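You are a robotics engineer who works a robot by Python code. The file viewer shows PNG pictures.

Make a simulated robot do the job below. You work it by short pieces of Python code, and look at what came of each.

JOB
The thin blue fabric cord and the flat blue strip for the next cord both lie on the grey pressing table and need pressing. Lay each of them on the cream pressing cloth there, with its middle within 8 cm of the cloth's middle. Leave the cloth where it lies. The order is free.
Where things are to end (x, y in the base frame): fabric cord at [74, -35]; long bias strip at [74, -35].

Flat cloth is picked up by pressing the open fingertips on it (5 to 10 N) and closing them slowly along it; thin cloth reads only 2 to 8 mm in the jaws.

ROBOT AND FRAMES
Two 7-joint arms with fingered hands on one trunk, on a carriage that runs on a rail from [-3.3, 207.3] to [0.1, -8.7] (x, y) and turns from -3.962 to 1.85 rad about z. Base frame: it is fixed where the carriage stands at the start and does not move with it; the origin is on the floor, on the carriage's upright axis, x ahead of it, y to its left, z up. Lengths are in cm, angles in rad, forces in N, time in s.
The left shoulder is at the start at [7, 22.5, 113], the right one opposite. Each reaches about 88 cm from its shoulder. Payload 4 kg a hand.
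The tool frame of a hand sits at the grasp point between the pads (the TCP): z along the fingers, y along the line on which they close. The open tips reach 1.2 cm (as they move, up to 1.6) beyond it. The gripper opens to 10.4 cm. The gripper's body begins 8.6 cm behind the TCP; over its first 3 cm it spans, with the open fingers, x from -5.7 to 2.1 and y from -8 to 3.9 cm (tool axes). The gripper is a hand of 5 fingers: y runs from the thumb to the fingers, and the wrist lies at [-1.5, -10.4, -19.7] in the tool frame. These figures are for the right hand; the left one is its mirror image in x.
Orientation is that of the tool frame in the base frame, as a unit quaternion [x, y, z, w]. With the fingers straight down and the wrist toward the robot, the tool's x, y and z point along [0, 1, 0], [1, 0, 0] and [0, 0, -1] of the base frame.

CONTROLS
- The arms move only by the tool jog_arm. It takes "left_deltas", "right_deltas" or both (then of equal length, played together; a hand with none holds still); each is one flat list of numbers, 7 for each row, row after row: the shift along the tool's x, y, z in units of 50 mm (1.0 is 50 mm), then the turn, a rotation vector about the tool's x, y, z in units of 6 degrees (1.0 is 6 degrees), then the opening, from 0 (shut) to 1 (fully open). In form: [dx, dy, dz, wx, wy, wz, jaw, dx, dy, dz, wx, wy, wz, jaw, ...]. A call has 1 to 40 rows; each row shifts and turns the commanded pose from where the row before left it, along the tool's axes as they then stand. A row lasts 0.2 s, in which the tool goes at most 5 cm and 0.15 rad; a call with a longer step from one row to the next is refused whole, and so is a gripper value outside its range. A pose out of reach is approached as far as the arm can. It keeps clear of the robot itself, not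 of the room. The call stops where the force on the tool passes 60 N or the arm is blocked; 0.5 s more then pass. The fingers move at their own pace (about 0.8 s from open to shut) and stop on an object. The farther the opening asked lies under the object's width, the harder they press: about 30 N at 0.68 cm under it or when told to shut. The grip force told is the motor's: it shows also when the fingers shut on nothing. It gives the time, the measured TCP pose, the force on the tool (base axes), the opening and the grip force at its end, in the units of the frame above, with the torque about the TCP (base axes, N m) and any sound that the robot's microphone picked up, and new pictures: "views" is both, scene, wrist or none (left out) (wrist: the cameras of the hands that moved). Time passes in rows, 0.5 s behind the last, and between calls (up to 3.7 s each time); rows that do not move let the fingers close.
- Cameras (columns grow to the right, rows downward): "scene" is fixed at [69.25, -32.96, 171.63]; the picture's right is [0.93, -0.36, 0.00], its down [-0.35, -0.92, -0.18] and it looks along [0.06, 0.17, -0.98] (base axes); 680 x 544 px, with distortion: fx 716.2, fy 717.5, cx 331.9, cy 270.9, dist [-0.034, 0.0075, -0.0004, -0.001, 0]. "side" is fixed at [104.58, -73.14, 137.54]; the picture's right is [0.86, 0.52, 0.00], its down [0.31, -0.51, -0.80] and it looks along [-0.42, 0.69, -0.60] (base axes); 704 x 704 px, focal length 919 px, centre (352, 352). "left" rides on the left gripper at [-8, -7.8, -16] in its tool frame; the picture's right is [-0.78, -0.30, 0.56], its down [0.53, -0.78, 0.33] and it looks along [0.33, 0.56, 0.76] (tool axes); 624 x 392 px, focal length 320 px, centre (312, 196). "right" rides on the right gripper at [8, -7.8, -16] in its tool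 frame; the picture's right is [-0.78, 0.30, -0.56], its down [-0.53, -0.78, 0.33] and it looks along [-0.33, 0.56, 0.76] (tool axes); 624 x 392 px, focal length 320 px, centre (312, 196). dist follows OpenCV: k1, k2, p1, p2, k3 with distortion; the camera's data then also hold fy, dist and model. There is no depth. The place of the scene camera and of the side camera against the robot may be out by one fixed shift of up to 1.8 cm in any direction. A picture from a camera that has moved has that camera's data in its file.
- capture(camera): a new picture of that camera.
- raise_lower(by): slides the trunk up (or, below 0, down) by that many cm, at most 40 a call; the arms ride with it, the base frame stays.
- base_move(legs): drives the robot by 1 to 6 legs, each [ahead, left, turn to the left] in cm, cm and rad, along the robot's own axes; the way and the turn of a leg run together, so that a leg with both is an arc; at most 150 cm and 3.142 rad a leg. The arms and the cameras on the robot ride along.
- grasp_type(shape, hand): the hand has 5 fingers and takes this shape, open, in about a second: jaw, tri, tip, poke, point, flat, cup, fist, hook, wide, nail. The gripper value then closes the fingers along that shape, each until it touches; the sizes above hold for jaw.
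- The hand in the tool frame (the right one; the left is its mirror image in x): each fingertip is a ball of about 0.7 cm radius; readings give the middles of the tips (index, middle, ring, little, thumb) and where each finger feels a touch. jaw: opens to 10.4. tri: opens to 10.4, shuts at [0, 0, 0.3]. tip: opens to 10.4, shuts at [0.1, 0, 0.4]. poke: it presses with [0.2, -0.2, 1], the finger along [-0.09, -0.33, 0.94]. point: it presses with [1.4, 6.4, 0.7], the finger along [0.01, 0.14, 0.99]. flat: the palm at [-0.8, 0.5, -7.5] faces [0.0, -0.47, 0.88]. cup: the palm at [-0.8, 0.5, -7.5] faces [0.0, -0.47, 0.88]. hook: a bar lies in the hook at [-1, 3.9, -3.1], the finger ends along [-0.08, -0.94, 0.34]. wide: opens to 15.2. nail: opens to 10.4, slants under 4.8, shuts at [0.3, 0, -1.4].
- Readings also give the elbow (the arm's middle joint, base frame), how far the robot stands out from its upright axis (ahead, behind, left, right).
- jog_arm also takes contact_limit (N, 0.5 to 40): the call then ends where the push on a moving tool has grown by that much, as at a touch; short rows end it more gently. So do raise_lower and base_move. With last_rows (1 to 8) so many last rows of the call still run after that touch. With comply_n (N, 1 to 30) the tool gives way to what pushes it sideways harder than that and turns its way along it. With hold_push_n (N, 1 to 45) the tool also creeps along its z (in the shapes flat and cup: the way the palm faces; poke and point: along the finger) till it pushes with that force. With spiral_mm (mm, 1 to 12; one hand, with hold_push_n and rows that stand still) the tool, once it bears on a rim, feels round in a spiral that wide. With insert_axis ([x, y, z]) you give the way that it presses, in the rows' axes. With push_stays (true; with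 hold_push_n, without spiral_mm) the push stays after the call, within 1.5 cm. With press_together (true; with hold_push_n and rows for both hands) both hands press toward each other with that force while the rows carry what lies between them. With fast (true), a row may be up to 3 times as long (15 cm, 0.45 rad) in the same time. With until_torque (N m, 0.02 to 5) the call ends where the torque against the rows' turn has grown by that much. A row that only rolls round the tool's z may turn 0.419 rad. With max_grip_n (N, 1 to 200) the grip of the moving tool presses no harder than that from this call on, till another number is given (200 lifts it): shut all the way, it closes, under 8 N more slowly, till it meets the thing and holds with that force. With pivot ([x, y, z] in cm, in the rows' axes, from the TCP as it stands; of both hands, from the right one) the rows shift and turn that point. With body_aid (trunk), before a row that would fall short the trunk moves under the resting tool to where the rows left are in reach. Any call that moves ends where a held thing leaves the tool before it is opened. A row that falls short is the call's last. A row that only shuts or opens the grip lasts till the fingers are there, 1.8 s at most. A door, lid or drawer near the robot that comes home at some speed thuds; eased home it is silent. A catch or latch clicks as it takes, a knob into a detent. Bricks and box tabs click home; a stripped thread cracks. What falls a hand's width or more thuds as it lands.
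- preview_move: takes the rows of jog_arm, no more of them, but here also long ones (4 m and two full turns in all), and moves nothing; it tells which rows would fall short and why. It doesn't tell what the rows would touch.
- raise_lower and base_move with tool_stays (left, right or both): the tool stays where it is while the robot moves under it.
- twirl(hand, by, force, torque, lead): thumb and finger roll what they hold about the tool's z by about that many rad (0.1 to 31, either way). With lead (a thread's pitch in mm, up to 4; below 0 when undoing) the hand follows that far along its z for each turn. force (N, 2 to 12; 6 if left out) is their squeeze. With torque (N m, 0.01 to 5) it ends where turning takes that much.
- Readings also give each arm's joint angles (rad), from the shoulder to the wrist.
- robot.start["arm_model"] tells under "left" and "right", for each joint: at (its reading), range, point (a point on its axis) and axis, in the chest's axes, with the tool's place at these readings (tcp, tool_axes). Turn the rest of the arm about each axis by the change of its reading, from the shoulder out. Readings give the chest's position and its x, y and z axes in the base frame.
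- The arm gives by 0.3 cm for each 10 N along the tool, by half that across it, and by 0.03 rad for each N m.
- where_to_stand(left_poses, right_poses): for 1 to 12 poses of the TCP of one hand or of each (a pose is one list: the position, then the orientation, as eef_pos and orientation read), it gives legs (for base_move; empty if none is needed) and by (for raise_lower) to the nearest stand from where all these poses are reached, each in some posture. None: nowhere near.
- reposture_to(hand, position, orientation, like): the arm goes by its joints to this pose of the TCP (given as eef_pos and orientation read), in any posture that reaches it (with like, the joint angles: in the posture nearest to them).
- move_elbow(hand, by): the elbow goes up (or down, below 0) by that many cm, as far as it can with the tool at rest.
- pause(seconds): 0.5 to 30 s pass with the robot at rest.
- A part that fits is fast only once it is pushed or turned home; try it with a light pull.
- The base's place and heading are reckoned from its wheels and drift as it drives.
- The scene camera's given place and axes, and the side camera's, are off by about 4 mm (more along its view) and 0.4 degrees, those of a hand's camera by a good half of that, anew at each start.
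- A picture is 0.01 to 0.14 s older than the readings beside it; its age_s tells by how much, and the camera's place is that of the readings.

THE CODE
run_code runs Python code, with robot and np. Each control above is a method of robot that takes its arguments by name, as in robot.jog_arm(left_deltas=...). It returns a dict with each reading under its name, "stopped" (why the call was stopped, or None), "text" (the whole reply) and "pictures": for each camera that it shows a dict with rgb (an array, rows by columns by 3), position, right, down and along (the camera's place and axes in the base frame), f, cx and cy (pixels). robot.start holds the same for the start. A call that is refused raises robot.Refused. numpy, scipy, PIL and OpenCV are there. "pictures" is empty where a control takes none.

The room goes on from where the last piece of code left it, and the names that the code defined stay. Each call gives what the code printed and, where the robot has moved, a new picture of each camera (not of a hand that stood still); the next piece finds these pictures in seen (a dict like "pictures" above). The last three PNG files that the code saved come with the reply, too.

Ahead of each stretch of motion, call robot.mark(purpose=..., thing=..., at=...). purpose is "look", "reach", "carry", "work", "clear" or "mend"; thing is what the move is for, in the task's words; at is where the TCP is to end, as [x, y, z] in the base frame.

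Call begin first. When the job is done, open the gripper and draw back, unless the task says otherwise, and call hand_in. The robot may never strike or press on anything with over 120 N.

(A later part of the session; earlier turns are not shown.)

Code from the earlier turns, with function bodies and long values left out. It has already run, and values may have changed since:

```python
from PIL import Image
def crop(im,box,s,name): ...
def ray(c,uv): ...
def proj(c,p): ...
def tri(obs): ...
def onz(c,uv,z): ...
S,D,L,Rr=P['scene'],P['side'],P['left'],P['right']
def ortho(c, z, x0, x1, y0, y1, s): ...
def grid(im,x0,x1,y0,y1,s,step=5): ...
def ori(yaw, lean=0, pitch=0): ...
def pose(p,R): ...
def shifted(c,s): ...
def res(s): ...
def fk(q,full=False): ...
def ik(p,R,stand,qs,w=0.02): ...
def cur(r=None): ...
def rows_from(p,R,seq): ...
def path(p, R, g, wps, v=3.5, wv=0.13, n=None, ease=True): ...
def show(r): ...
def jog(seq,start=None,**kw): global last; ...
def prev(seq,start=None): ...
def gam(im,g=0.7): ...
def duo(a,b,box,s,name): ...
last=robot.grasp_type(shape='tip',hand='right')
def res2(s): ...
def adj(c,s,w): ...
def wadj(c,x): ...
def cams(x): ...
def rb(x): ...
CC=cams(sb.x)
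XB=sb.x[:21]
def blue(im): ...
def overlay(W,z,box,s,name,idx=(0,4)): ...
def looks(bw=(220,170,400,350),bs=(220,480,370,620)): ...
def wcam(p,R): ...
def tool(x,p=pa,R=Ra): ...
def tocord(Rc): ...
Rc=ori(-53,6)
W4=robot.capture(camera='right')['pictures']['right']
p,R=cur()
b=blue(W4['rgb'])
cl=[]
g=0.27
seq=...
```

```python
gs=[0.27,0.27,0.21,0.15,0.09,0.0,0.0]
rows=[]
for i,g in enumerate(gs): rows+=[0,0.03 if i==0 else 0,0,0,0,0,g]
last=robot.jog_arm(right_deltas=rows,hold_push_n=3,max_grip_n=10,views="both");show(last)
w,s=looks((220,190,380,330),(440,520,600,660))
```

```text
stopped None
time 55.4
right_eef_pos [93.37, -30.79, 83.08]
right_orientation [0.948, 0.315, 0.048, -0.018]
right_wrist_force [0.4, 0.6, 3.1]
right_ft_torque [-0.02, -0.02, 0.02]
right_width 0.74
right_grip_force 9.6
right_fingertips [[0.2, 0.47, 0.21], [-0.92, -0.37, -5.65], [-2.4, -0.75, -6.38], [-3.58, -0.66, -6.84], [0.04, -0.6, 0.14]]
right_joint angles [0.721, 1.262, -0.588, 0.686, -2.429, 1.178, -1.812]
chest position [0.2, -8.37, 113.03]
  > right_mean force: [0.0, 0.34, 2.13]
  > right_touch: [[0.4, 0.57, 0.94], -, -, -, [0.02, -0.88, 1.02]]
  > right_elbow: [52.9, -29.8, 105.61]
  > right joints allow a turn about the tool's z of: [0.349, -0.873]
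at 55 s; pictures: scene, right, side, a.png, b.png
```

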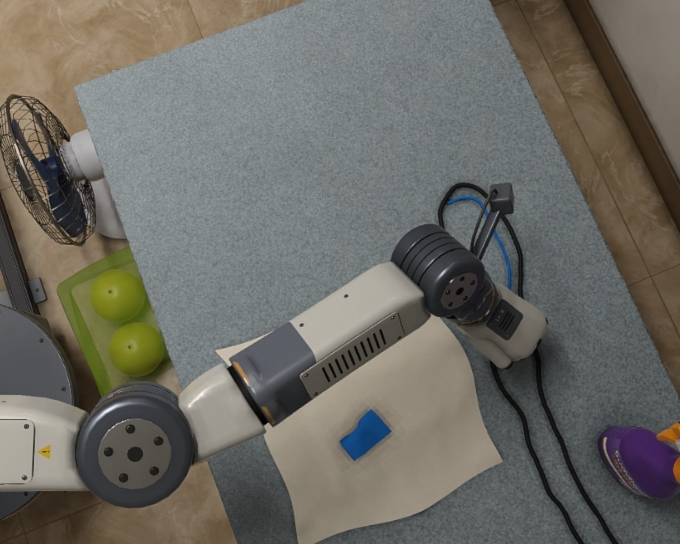

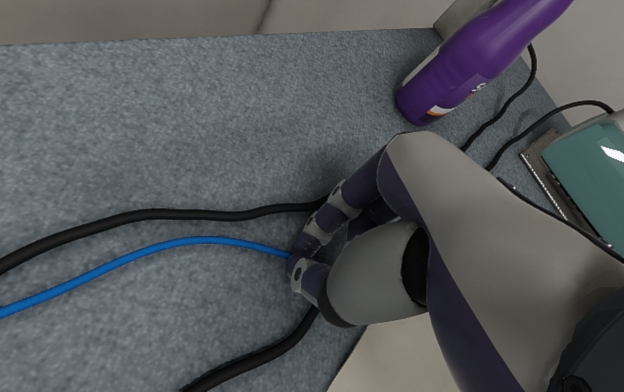

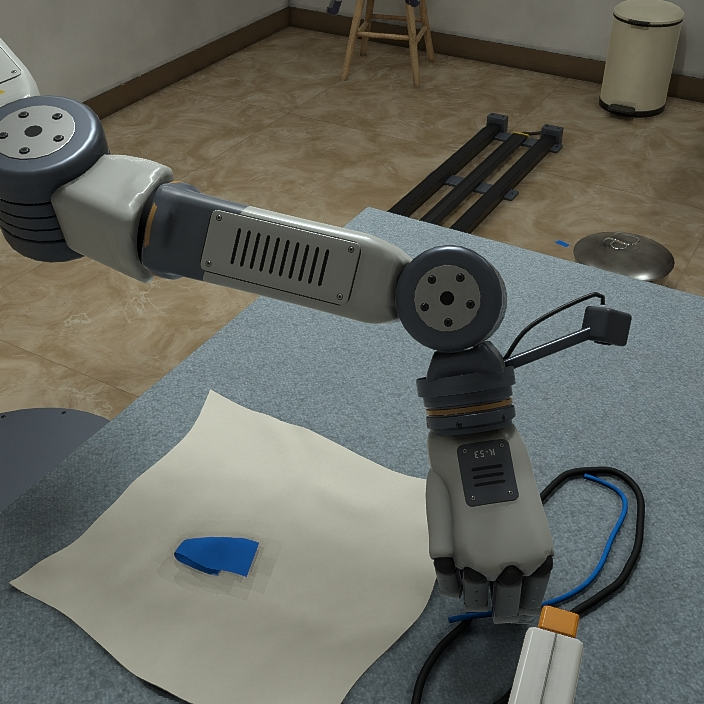

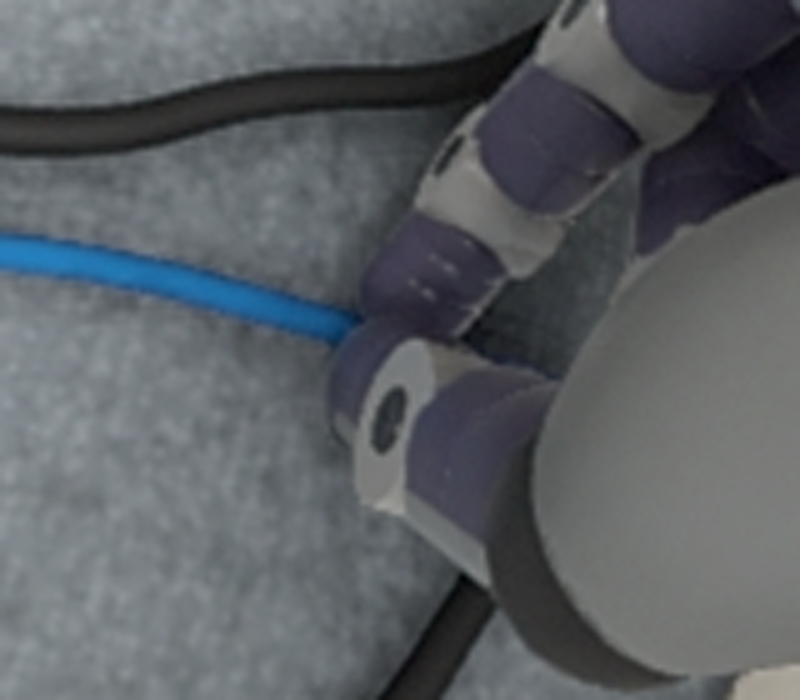

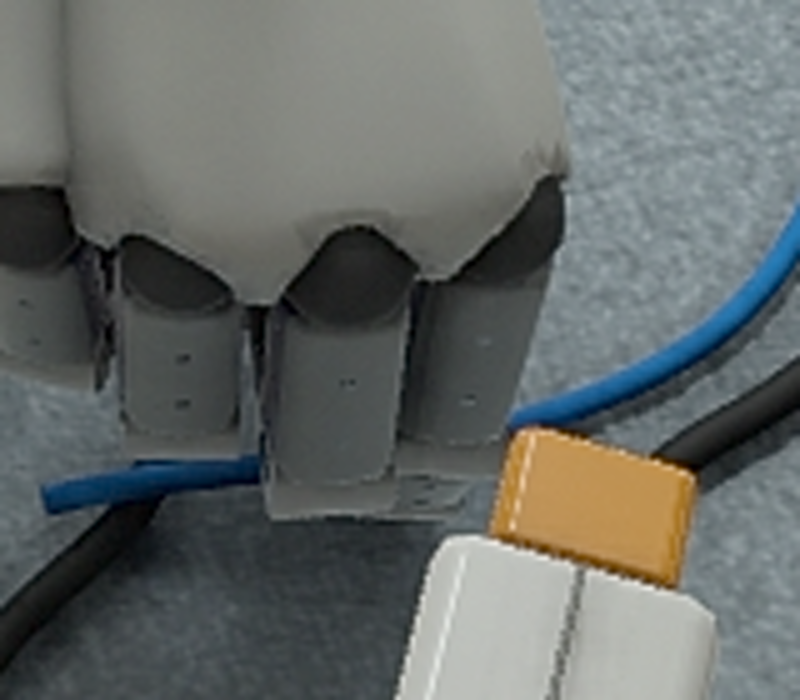

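```python
p,R=cur()
robot.mark(purpose="carry",thing="fabric cord",at=[77,-42,83.6])
seq=[(p+[0,0,dz],R,0) for dz in [0.4,1.1,2.0,3.0,4.0,4.8]]
r=jog(seq,views="both")
w,s=looks((160,170,380,350),(420,440,680,680))
```

```text
stopped stopped in row 4 (right hand): the held thing left the tool; the commanded pose is now the measured one
time 56.7
right_eef_pos [93.37, -30.92, 84.13]
right_orientation [0.948, 0.315, 0.048, -0.017]
right_wrist_force [0.1, 0.0, 0.0]
right_ft_torque [-0.01, 0.01, -0.01]
right_width 0.03
right_grip_force 10.5
right_fingertips [[0.2, 0.38, 0.45], [-0.79, -0.42, -4.78], [-2.5, -0.69, -5.61], [-3.55, -0.82, -6.26], [-0.1, -0.63, 0.31]]
right_joint angles [0.738, 1.274, -0.59, 0.7, -2.428, 1.201, -1.819]
chest position [0.29, -8.39, 113.03]
  > right_elbow: [52.98, -30.05, 105.89]
  > right joints allow a turn about the tool's z of: [0.349, -0.873]
  > stopped in row 4 (right hand): the held thing left the tool; the commanded pose is now the measured one
at 57 s; pictures: scene, right, side, a.png, b.png
```

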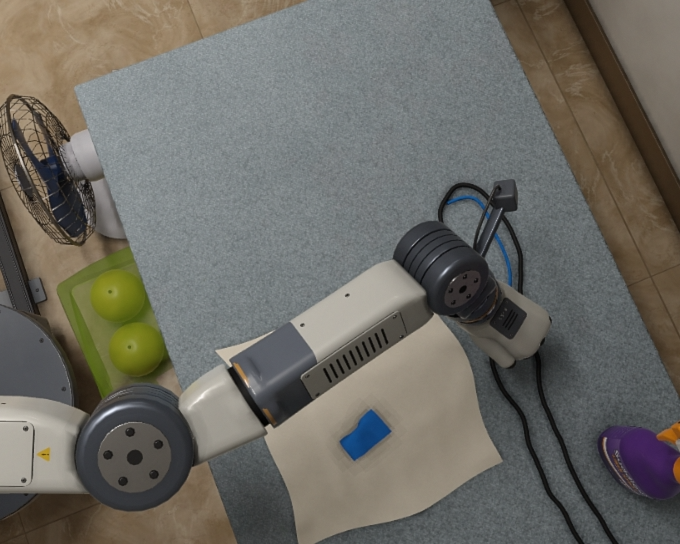

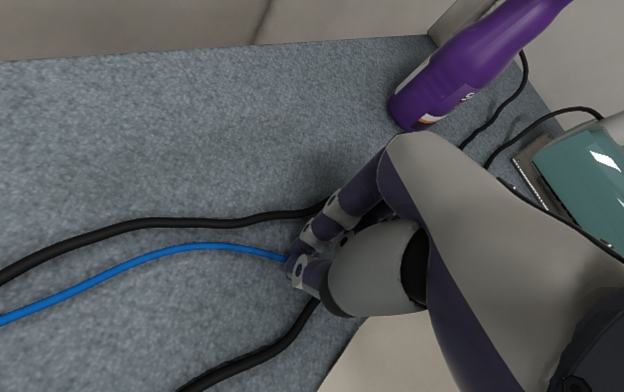

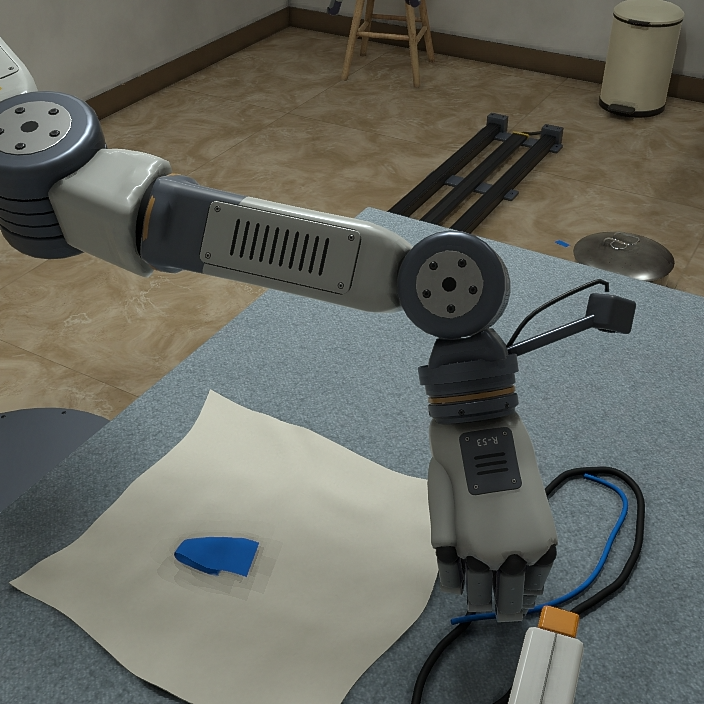

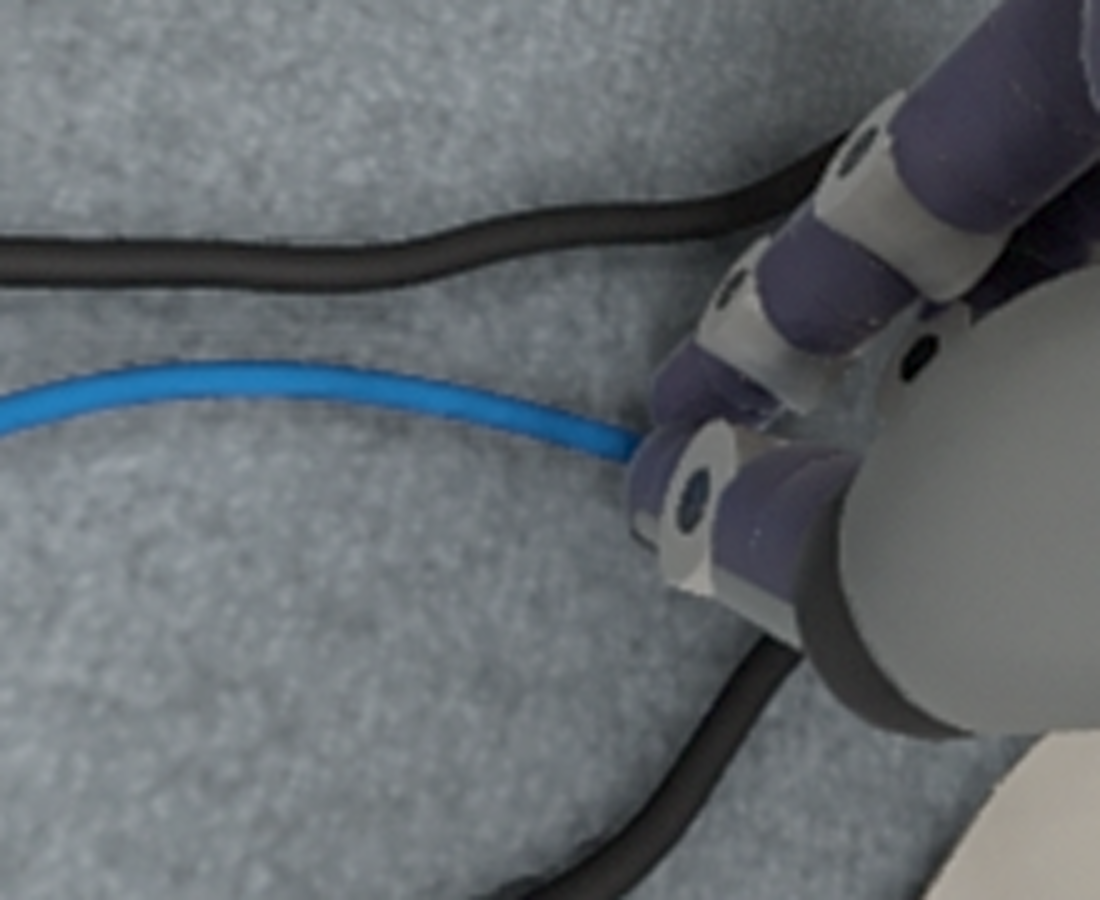

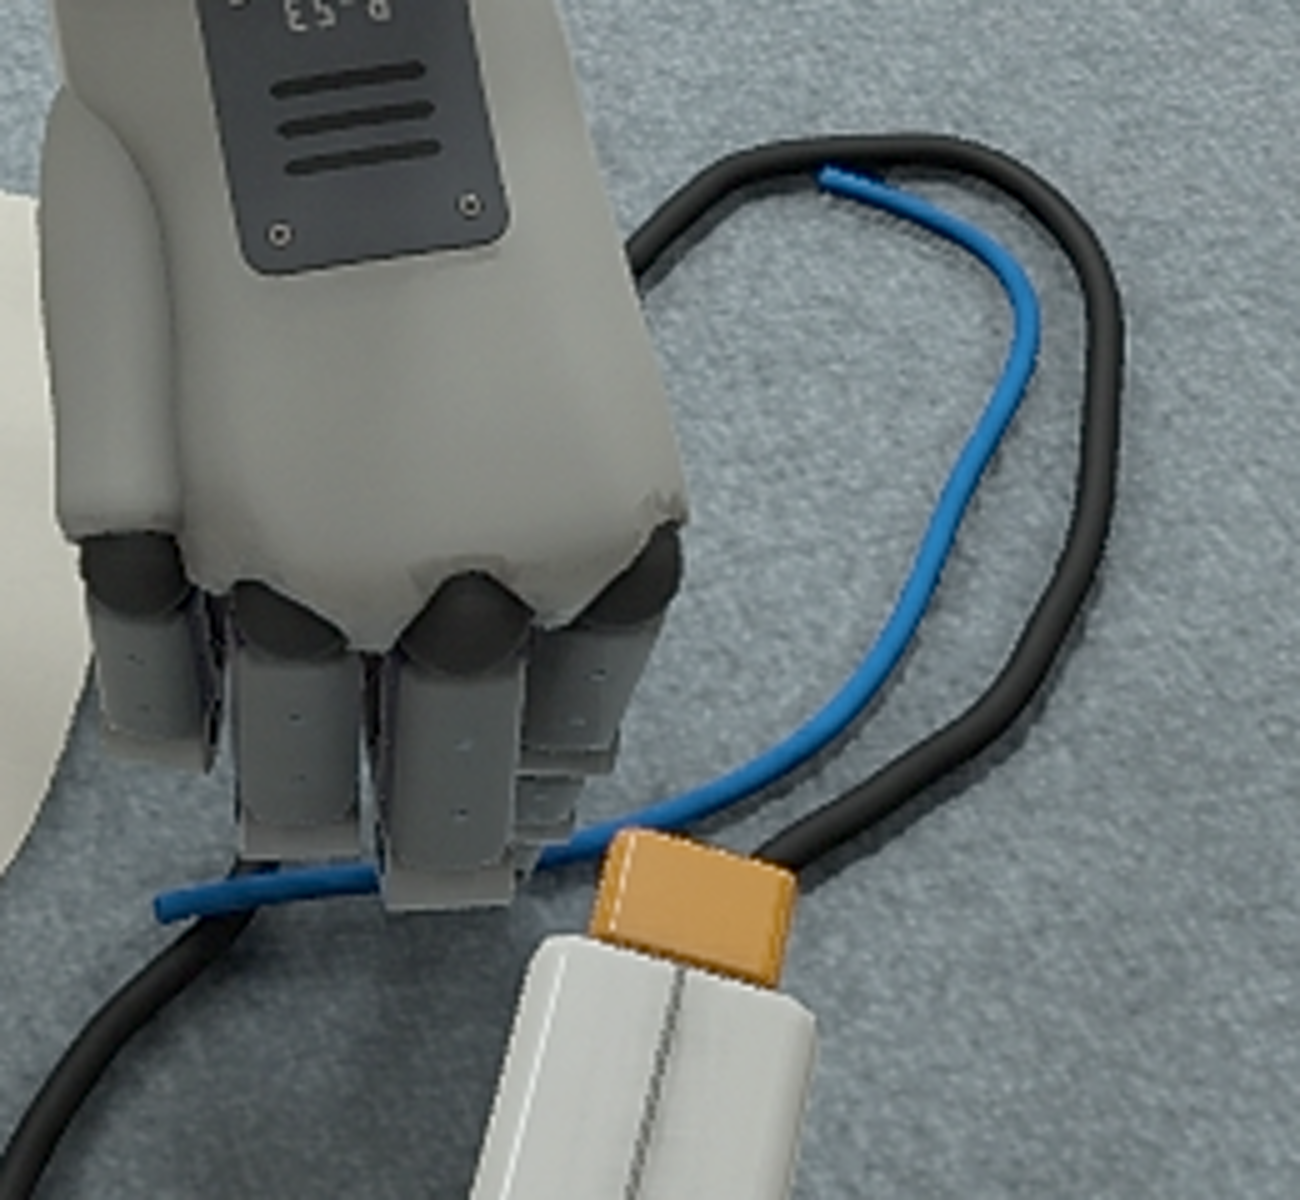

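```python
W5=w;D5=s
def cD(img): 
    d=dict(CC['D']);d['rgb']=img;return d
B=(86,100,-38,-24,60)
def cS(img):
    d=dict(CC['S']);d['rgb']=img;return d
Image.fromarray(grid(gam(ortho(cD(D5['rgb']),82.95,*B)),*B,step=1)).save('a.png')
Image.fromarray(grid(gam(ortho(cS(S['rgb']),82.55,*B)),*B,step=1)).save('b.png')
Image.fromarray(grid(gam(ortho(W5,82.35,*B)),*B,step=1)).save('c.png')
bD=blue(D5['rgb'])
for u in list(range(453,494,5))+[528,534,546,556,566,576]:
    col=np.clip(bD[585:630,u]-0.2,0,None)
    if col.sum()>0:
        v=585+(col*np.arange(45)).sum()/col.sum();print(u,round(v,1),[onz(CC['D'],(u,v),z)[:2].round(2) for z in (82.45,82.8,83.15)])
```

```text
453 621.3 [array([ 90.29, -32.87]), array([ 90.39, -33.12]), array([ 90.49, -33.37])]
458 619.9 [array([ 90.53, -32.57]), array([ 90.63, -32.83]), array([ 90.72, -33.08])]
463 619.2 [array([ 90.81, -32.34]), array([ 90.9, -32.6]), array([ 90.99, -32.85])]
468 618.0 [array([ 91.06, -32.06]), array([ 91.15, -32.32]), array([ 91.24, -32.57])]
473 616.8 [array([ 91.31, -31.78]), array([ 91.4 , -32.04]), array([ 91.49, -32.3 ])]
478 616.6 [array([ 91.6 , -31.58]), array([ 91.69, -31.84]), array([ 91.78, -32.1 ])]
483 616.0 [array([ 91.88, -31.35]), array([ 91.96, -31.61]), array([ 92.05, -31.87])]
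488 615.5 [array([ 92.16, -31.13]), array([ 92.24, -31.39]), array([ 92.33, -31.66])]
493 615.3 [array([ 92.45, -30.93]), array([ 92.53, -31.19]), array([ 92.62, -31.46])]
528 611.9 [array([ 94.42, -29.36]), array([ 94.49, -29.63]), array([ 94.57, -29.91])]
534 609.7 [array([ 94.71, -28.95]), array([ 94.78, -29.23]), array([ 94.85, -29.51])]
546 603.5 [array([ 95.22, -28.  ]), array([ 95.29, -28.28]), array([ 95.35, -28.56])]
556 602.0 [array([ 95.78, -27.5 ]), array([ 95.84, -27.78]), array([ 95.9 , -28.07])]
566 597.4 [array([ 96.24, -26.74]), array([ 96.3 , -27.03]), array([ 96.36, -27.32])]
576 591.5 [array([ 96.66, -25.86]), array([ 96.72, -26.15]), array([ 96.77, -26.45])]
at 57 s; pictures: a.png, b.png, c.png
```

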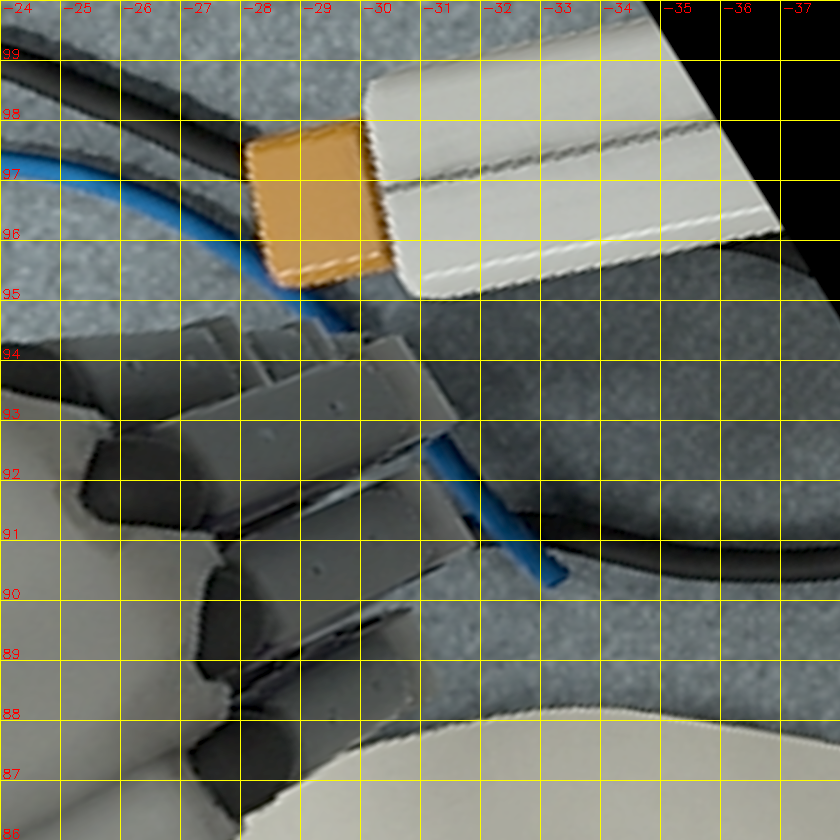

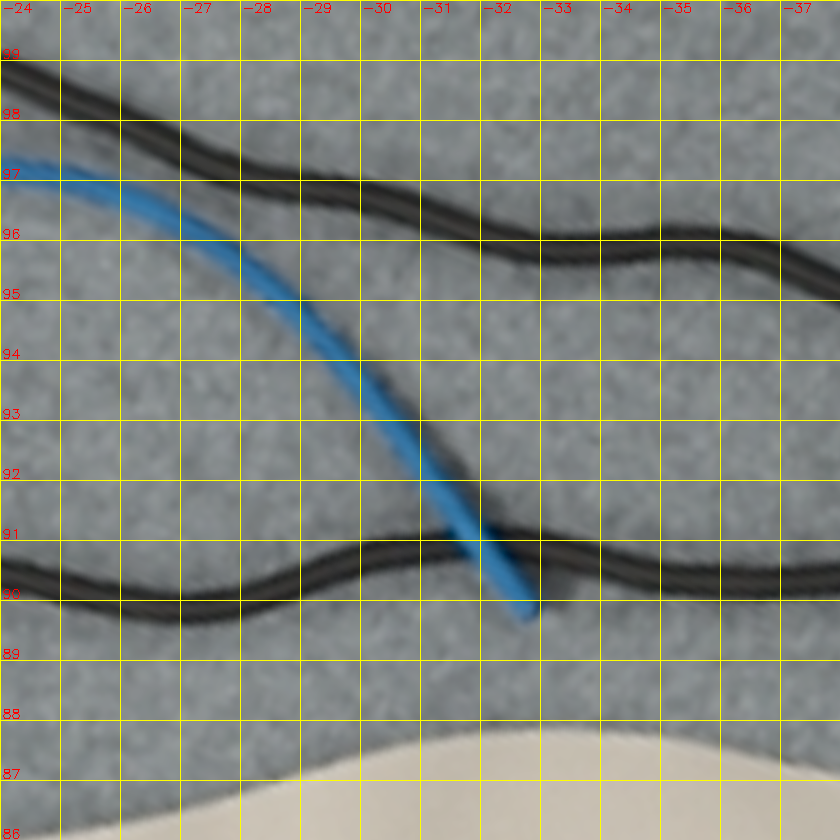

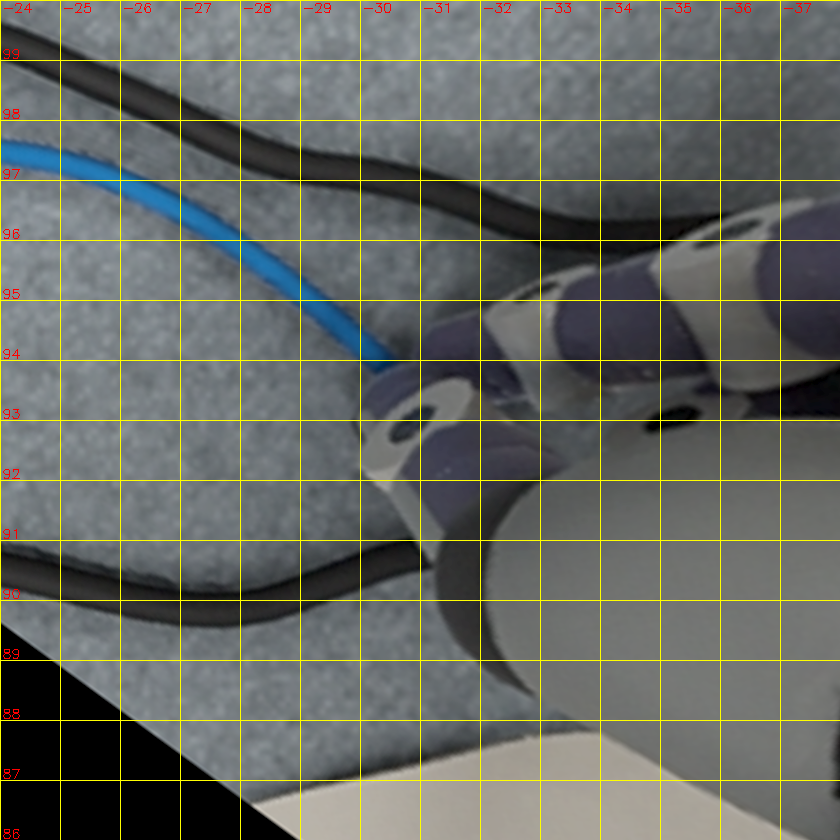

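```python
p,R=cur()
Rc2=ori(-72,14)
robot.mark(purpose="mend",thing="fabric cord",at=[92.25,-31.85,83.0])
seq=path(p,R,0.12,[((93.0,-31.25,84.6),ori(-59,8.5),0.24),((92.2,-31.85,84.3),Rc2,0.24)],v=1,wv=0.09,ease=False)
seq=[(a,b,0.24) for a,b,c in seq]
prev(seq+[((92.25,-31.85,83.0),Rc2,0.24)])
r=jog(seq,views="both")
w,s=looks((220,190,380,330),(430,540,590,680))
overlay(w,82.8,(220,190,380,330),6,'a.png')
```

```text
every row is in reach
right fingertips at the last pose, as now bent (base frame): [[92.7, -32.0, 82.6], [90.2, -32.0, 87.4], [88.5, -32.2, 87.8], [87.3, -32.4, 88.1], [92.2, -31.2, 82.7]]
stopped None
time 58.0
right_eef_pos [92.27, -31.73, 84.3]
right_orientation [0.98, 0.155, 0.122, -0.018]
right_wrist_force [0.4, -0.2, 0.0]
right_ft_torque [-0.02, 0.02, -0.03]
right_width 2.14
right_grip_force 0.1
right_fingertips [[-0.02, 1.84, 0.42], [-0.74, -0.38, -4.71], [-2.49, -0.72, -5.5], [-3.55, -0.82, -6.26], [0.02, -2.11, 0.27]]
right_joint angles [0.628, 1.321, -0.579, 0.822, -2.436, 1.302, -1.365]
chest position [0.25, -8.4, 113.03]
  > right_elbow: [52.05, -31.46, 106.63]
  > right joints allow a turn about the tool's z of: [0.349, -1.047]
at 58 s; pictures: scene, right, side, b.png, a.png
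```

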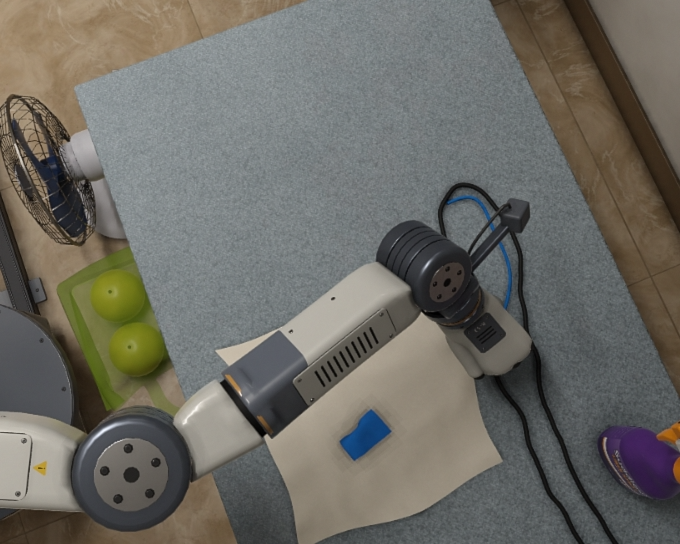

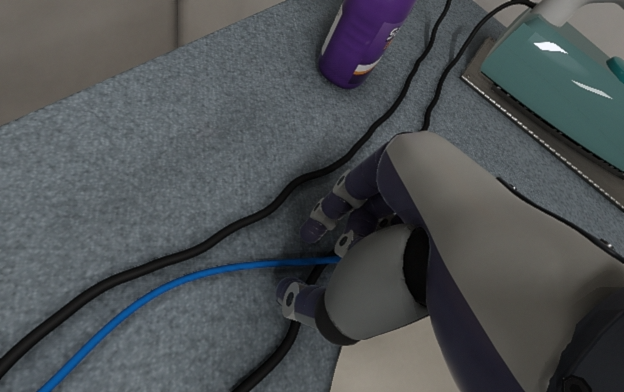

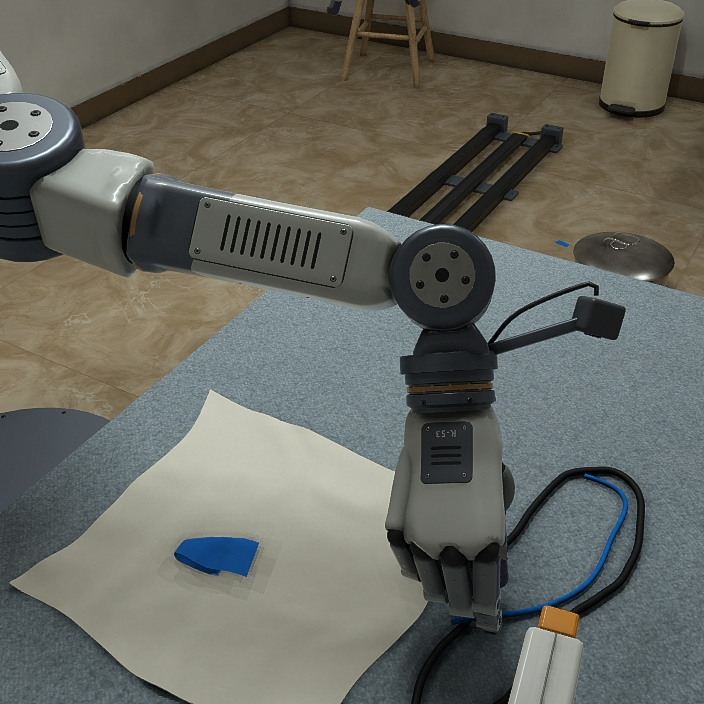

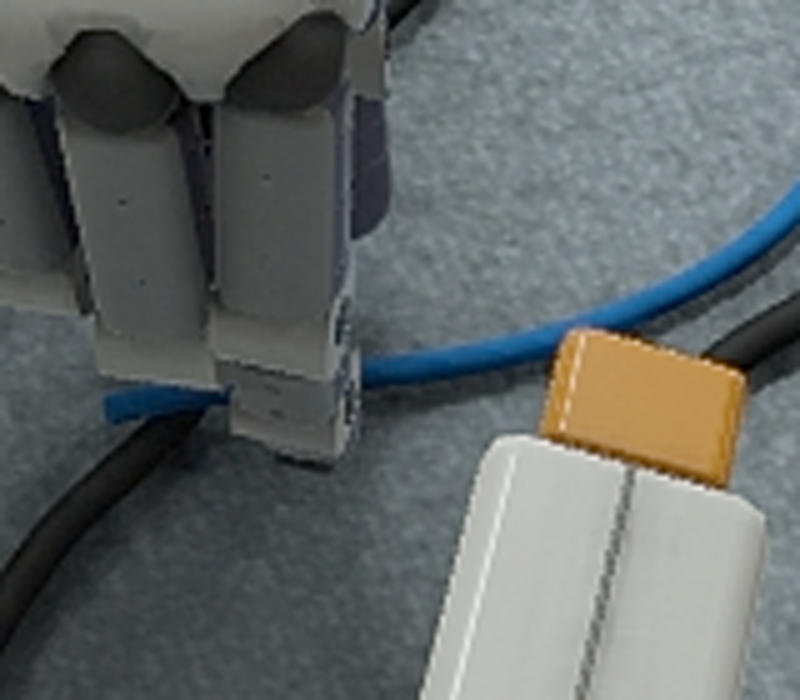

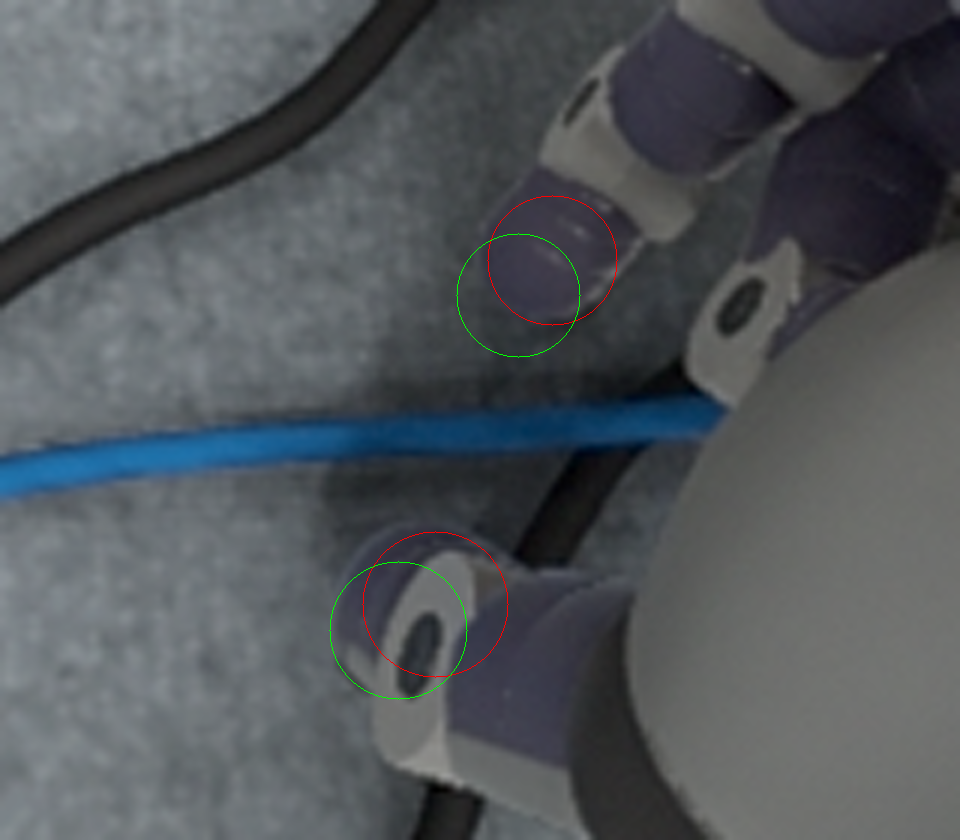

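```python
g=0.24
seq=[((92.1,-32.1,83.85),Rc2,g)]+[((92.1,-32.12,z),Rc2,g) for z in np.arange(83.55,82.4,-0.2)]
r=jog(seq,contact_limit=2.5,views="both")
w,s=looks((220,190,380,330),(430,540,590,680))
```

```text
stopped stopped in row 6 (right hand): the force on the tool changed by as much as was asked; the commanded pose now lies on the row's line, as far along as the tool got
time 59.7
right_eef_pos [91.96, -32.24, 83.29]
right_orientation [0.981, 0.155, 0.117, -0.02]
right_wrist_force [-0.5, -0.5, 0.2]
right_ft_torque [-0.04, 0.05, -0.02]
right_width 2.32
right_grip_force 0.1
right_fingertips [[-0.02, 1.84, 0.42], [-0.74, -0.38, -4.71], [-2.49, -0.72, -5.5], [-3.55, -0.82, -6.26], [0.02, -2.11, 0.27]]
right_joint angles [0.604, 1.319, -0.583, 0.812, -2.417, 1.279, -1.365]
chest position [0.24, -8.39, 113.03]
  > right_elbow: [52.07, -31.96, 106.12]
  > right joints allow a turn about the tool's z of: [0.349, -1.047]
  > stopped in row 6 (right hand): the force on the tool changed by as much as was asked; the commanded pose now lies on the row's line, as far along as the tool got
at 60 s; pictures: scene, right, side, a.png, b.png
```

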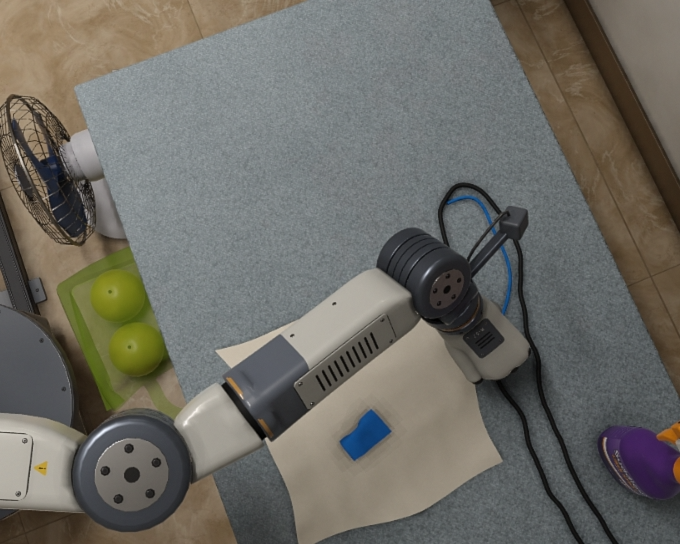

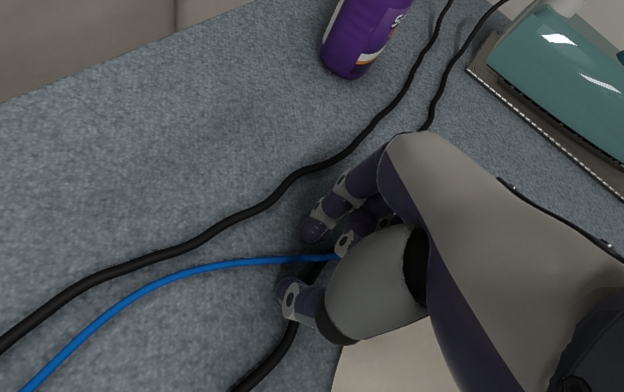

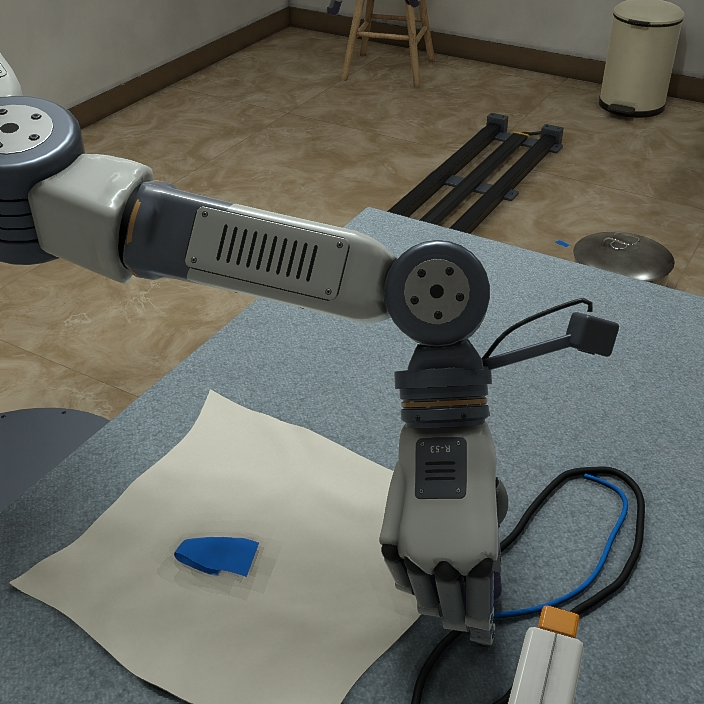

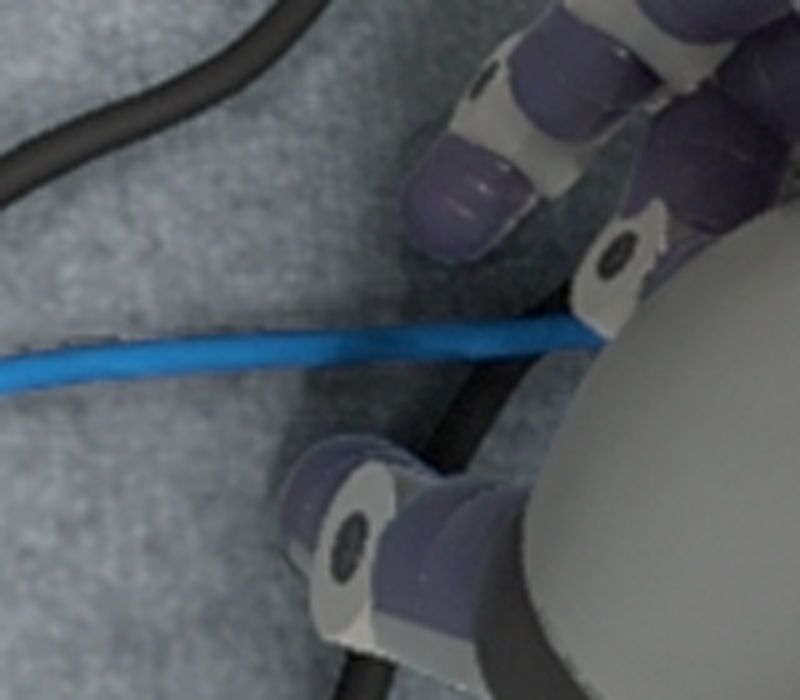

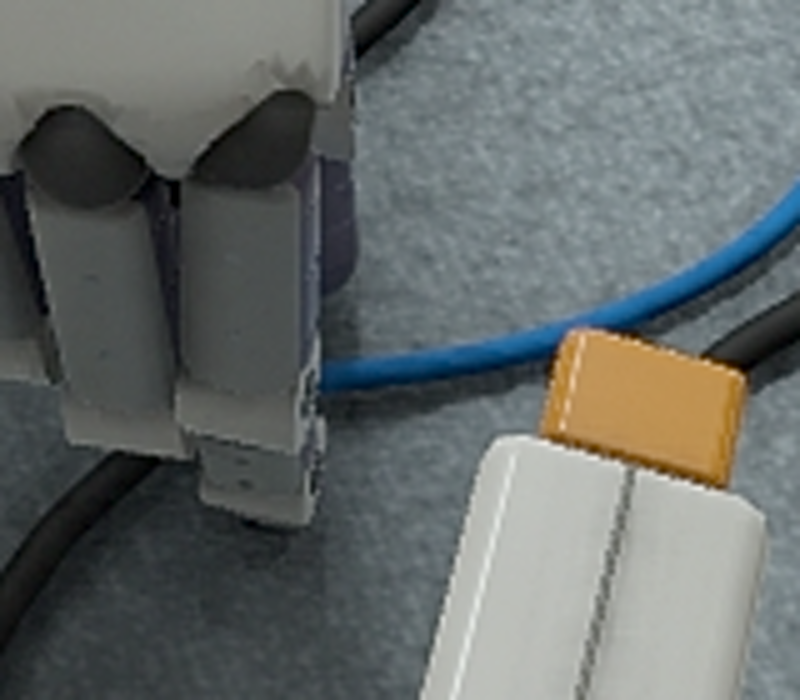

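```python
gs=[0.24,0.24,0.18,0.12,0.06,0.0,0.0]
rows=[]
for i,g in enumerate(gs): rows+=[0,0,0,0,0,0,g]
last=robot.jog_arm(right_deltas=rows,hold_push_n=3,max_grip_n=6,views="both");show(last)
w,s=looks((220,190,380,330),(430,540,590,680))
```

```text
stopped stopped in row 4 (right hand): the held thing left the tool; the commanded pose is now the measured one
time 61.2
right_eef_pos [92.13, -32.1, 83.09]
right_orientation [0.981, 0.155, 0.117, -0.02]
right_wrist_force [-0.7, -0.3, 0.2]
right_ft_torque [0.0, 0.03, 0.01]
right_width 1.51
right_grip_force 5.8
right_fingertips [[0.17, 0.71, 0.18], [-0.87, -0.33, -5.5], [-2.52, -0.57, -6.23], [-3.54, -0.82, -6.74], [0.08, -0.96, 0.09]]
right_joint angles [0.607, 1.314, -0.585, 0.806, -2.421, 1.278, -1.365]
chest position [0.25, -8.4, 113.03]
  > right_mean force: [-0.07, -0.26, 1.19]
  > right_elbow: [52.03, -31.3, 106.18]
  > right joints allow a turn about the tool's z of: [0.349, -1.047]
  > stopped in row 4 (right hand): the held thing left the tool; the commanded pose is now the measured one
at 61 s; pictures: scene, right, side, a.png, b.png
```

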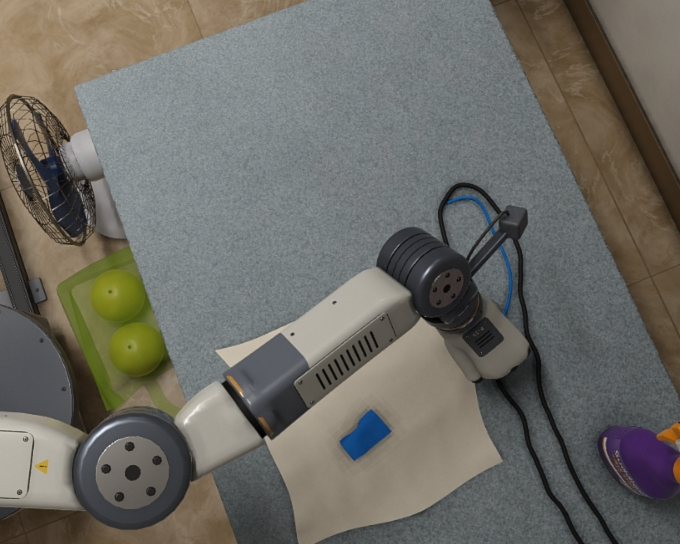

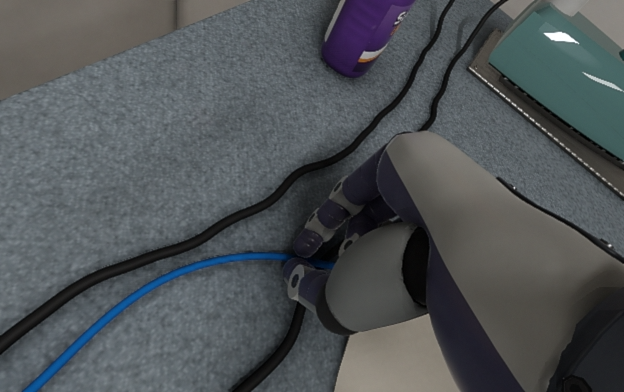

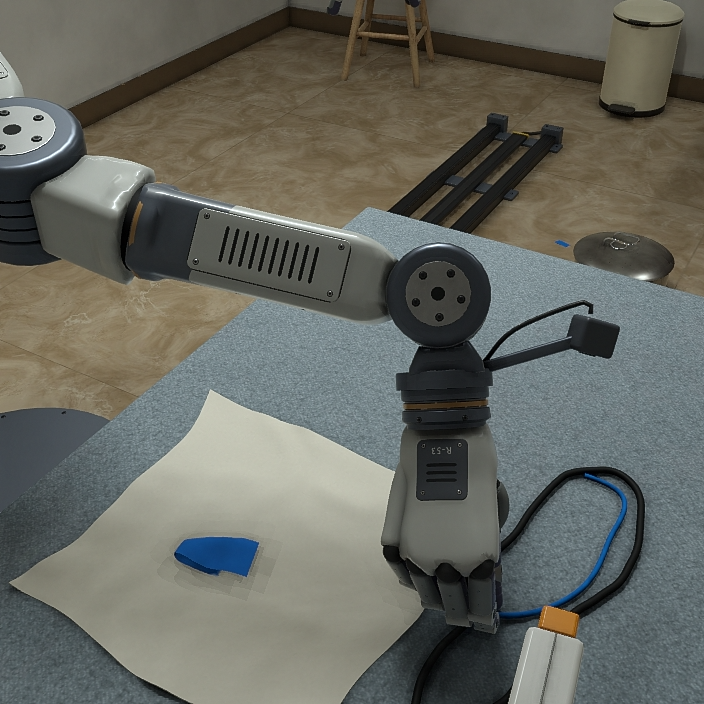

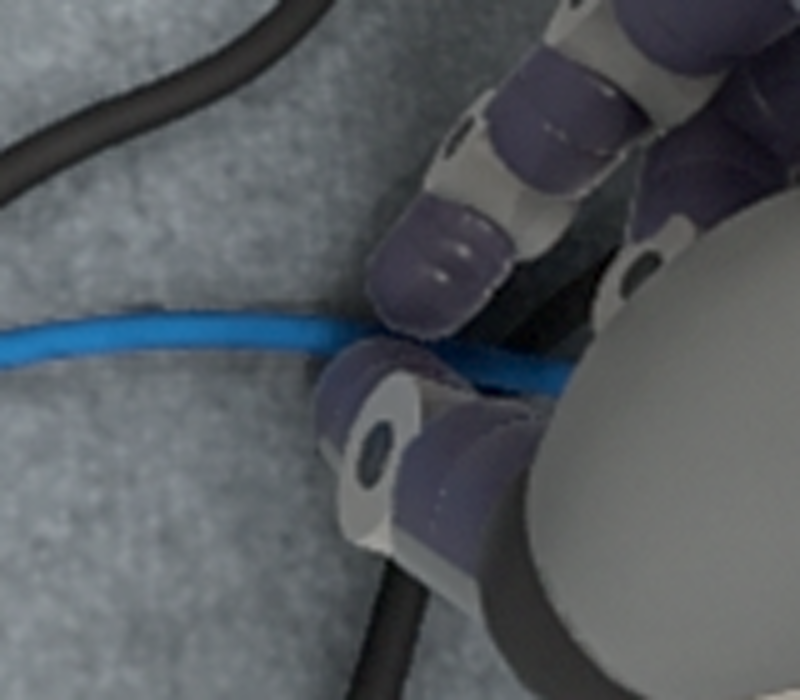

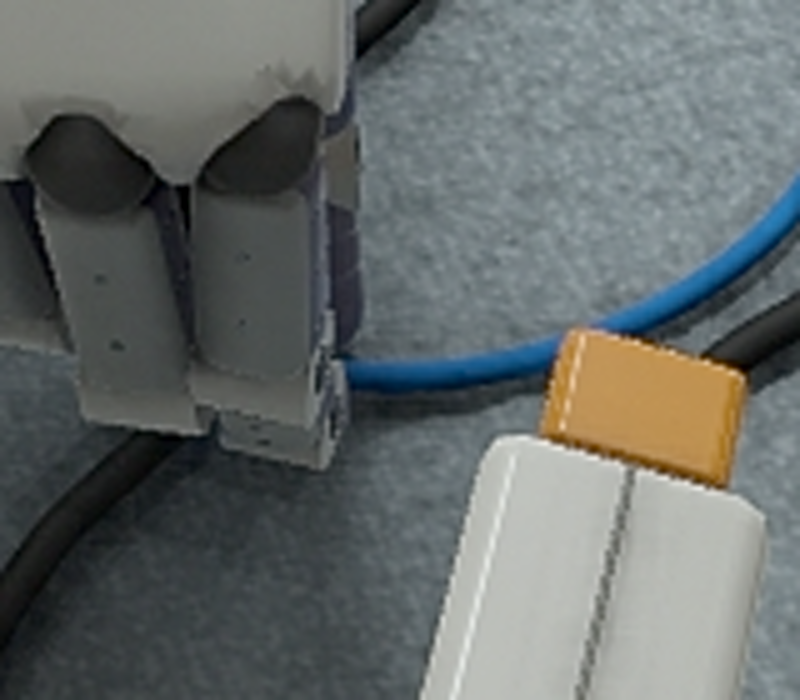

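```python
p,R=cur()
robot.mark(purpose="carry",thing="fabric cord",at=[77,-42,83.6])
seq=[(p+[0,0,dz],R,0) for dz in [0.3,0.9,1.8,2.8,3.9,5.0,5.8]]
r=jog(seq,max_grip_n=6,views="both")
w,s=looks((160,170,380,350),(420,440,680,680))
```

```text
stopped stopped in row 3 (right hand): the held thing left the tool; the commanded pose is now the measured one
time 62.2
right_eef_pos [92.13, -32.04, 83.33]
right_orientation [0.981, 0.155, 0.117, -0.02]
right_wrist_force [-0.3, 0.3, -0.3]
right_ft_torque [0.02, 0.02, -0.02]
right_width 0.01
right_grip_force 0.1
right_fingertips [[0.09, 0.65, 0.57], [-0.88, -0.26, -4.74], [-2.52, -0.63, -5.54], [-3.69, -0.89, -6.15], [-0.01, -0.85, 0.34]]
right_joint angles [0.614, 1.316, -0.586, 0.806, -2.423, 1.281, -1.368]
chest position [0.29, -8.39, 113.03]
  > right_elbow: [51.96, -31.59, 106.13]
  > right joints allow a turn about the tool's z of: [0.349, -1.047]
  > stopped in row 3 (right hand): the held thing left the tool; the commanded pose is now the measured one
at 62 s; pictures: scene, right, side, a.png, b.png
```

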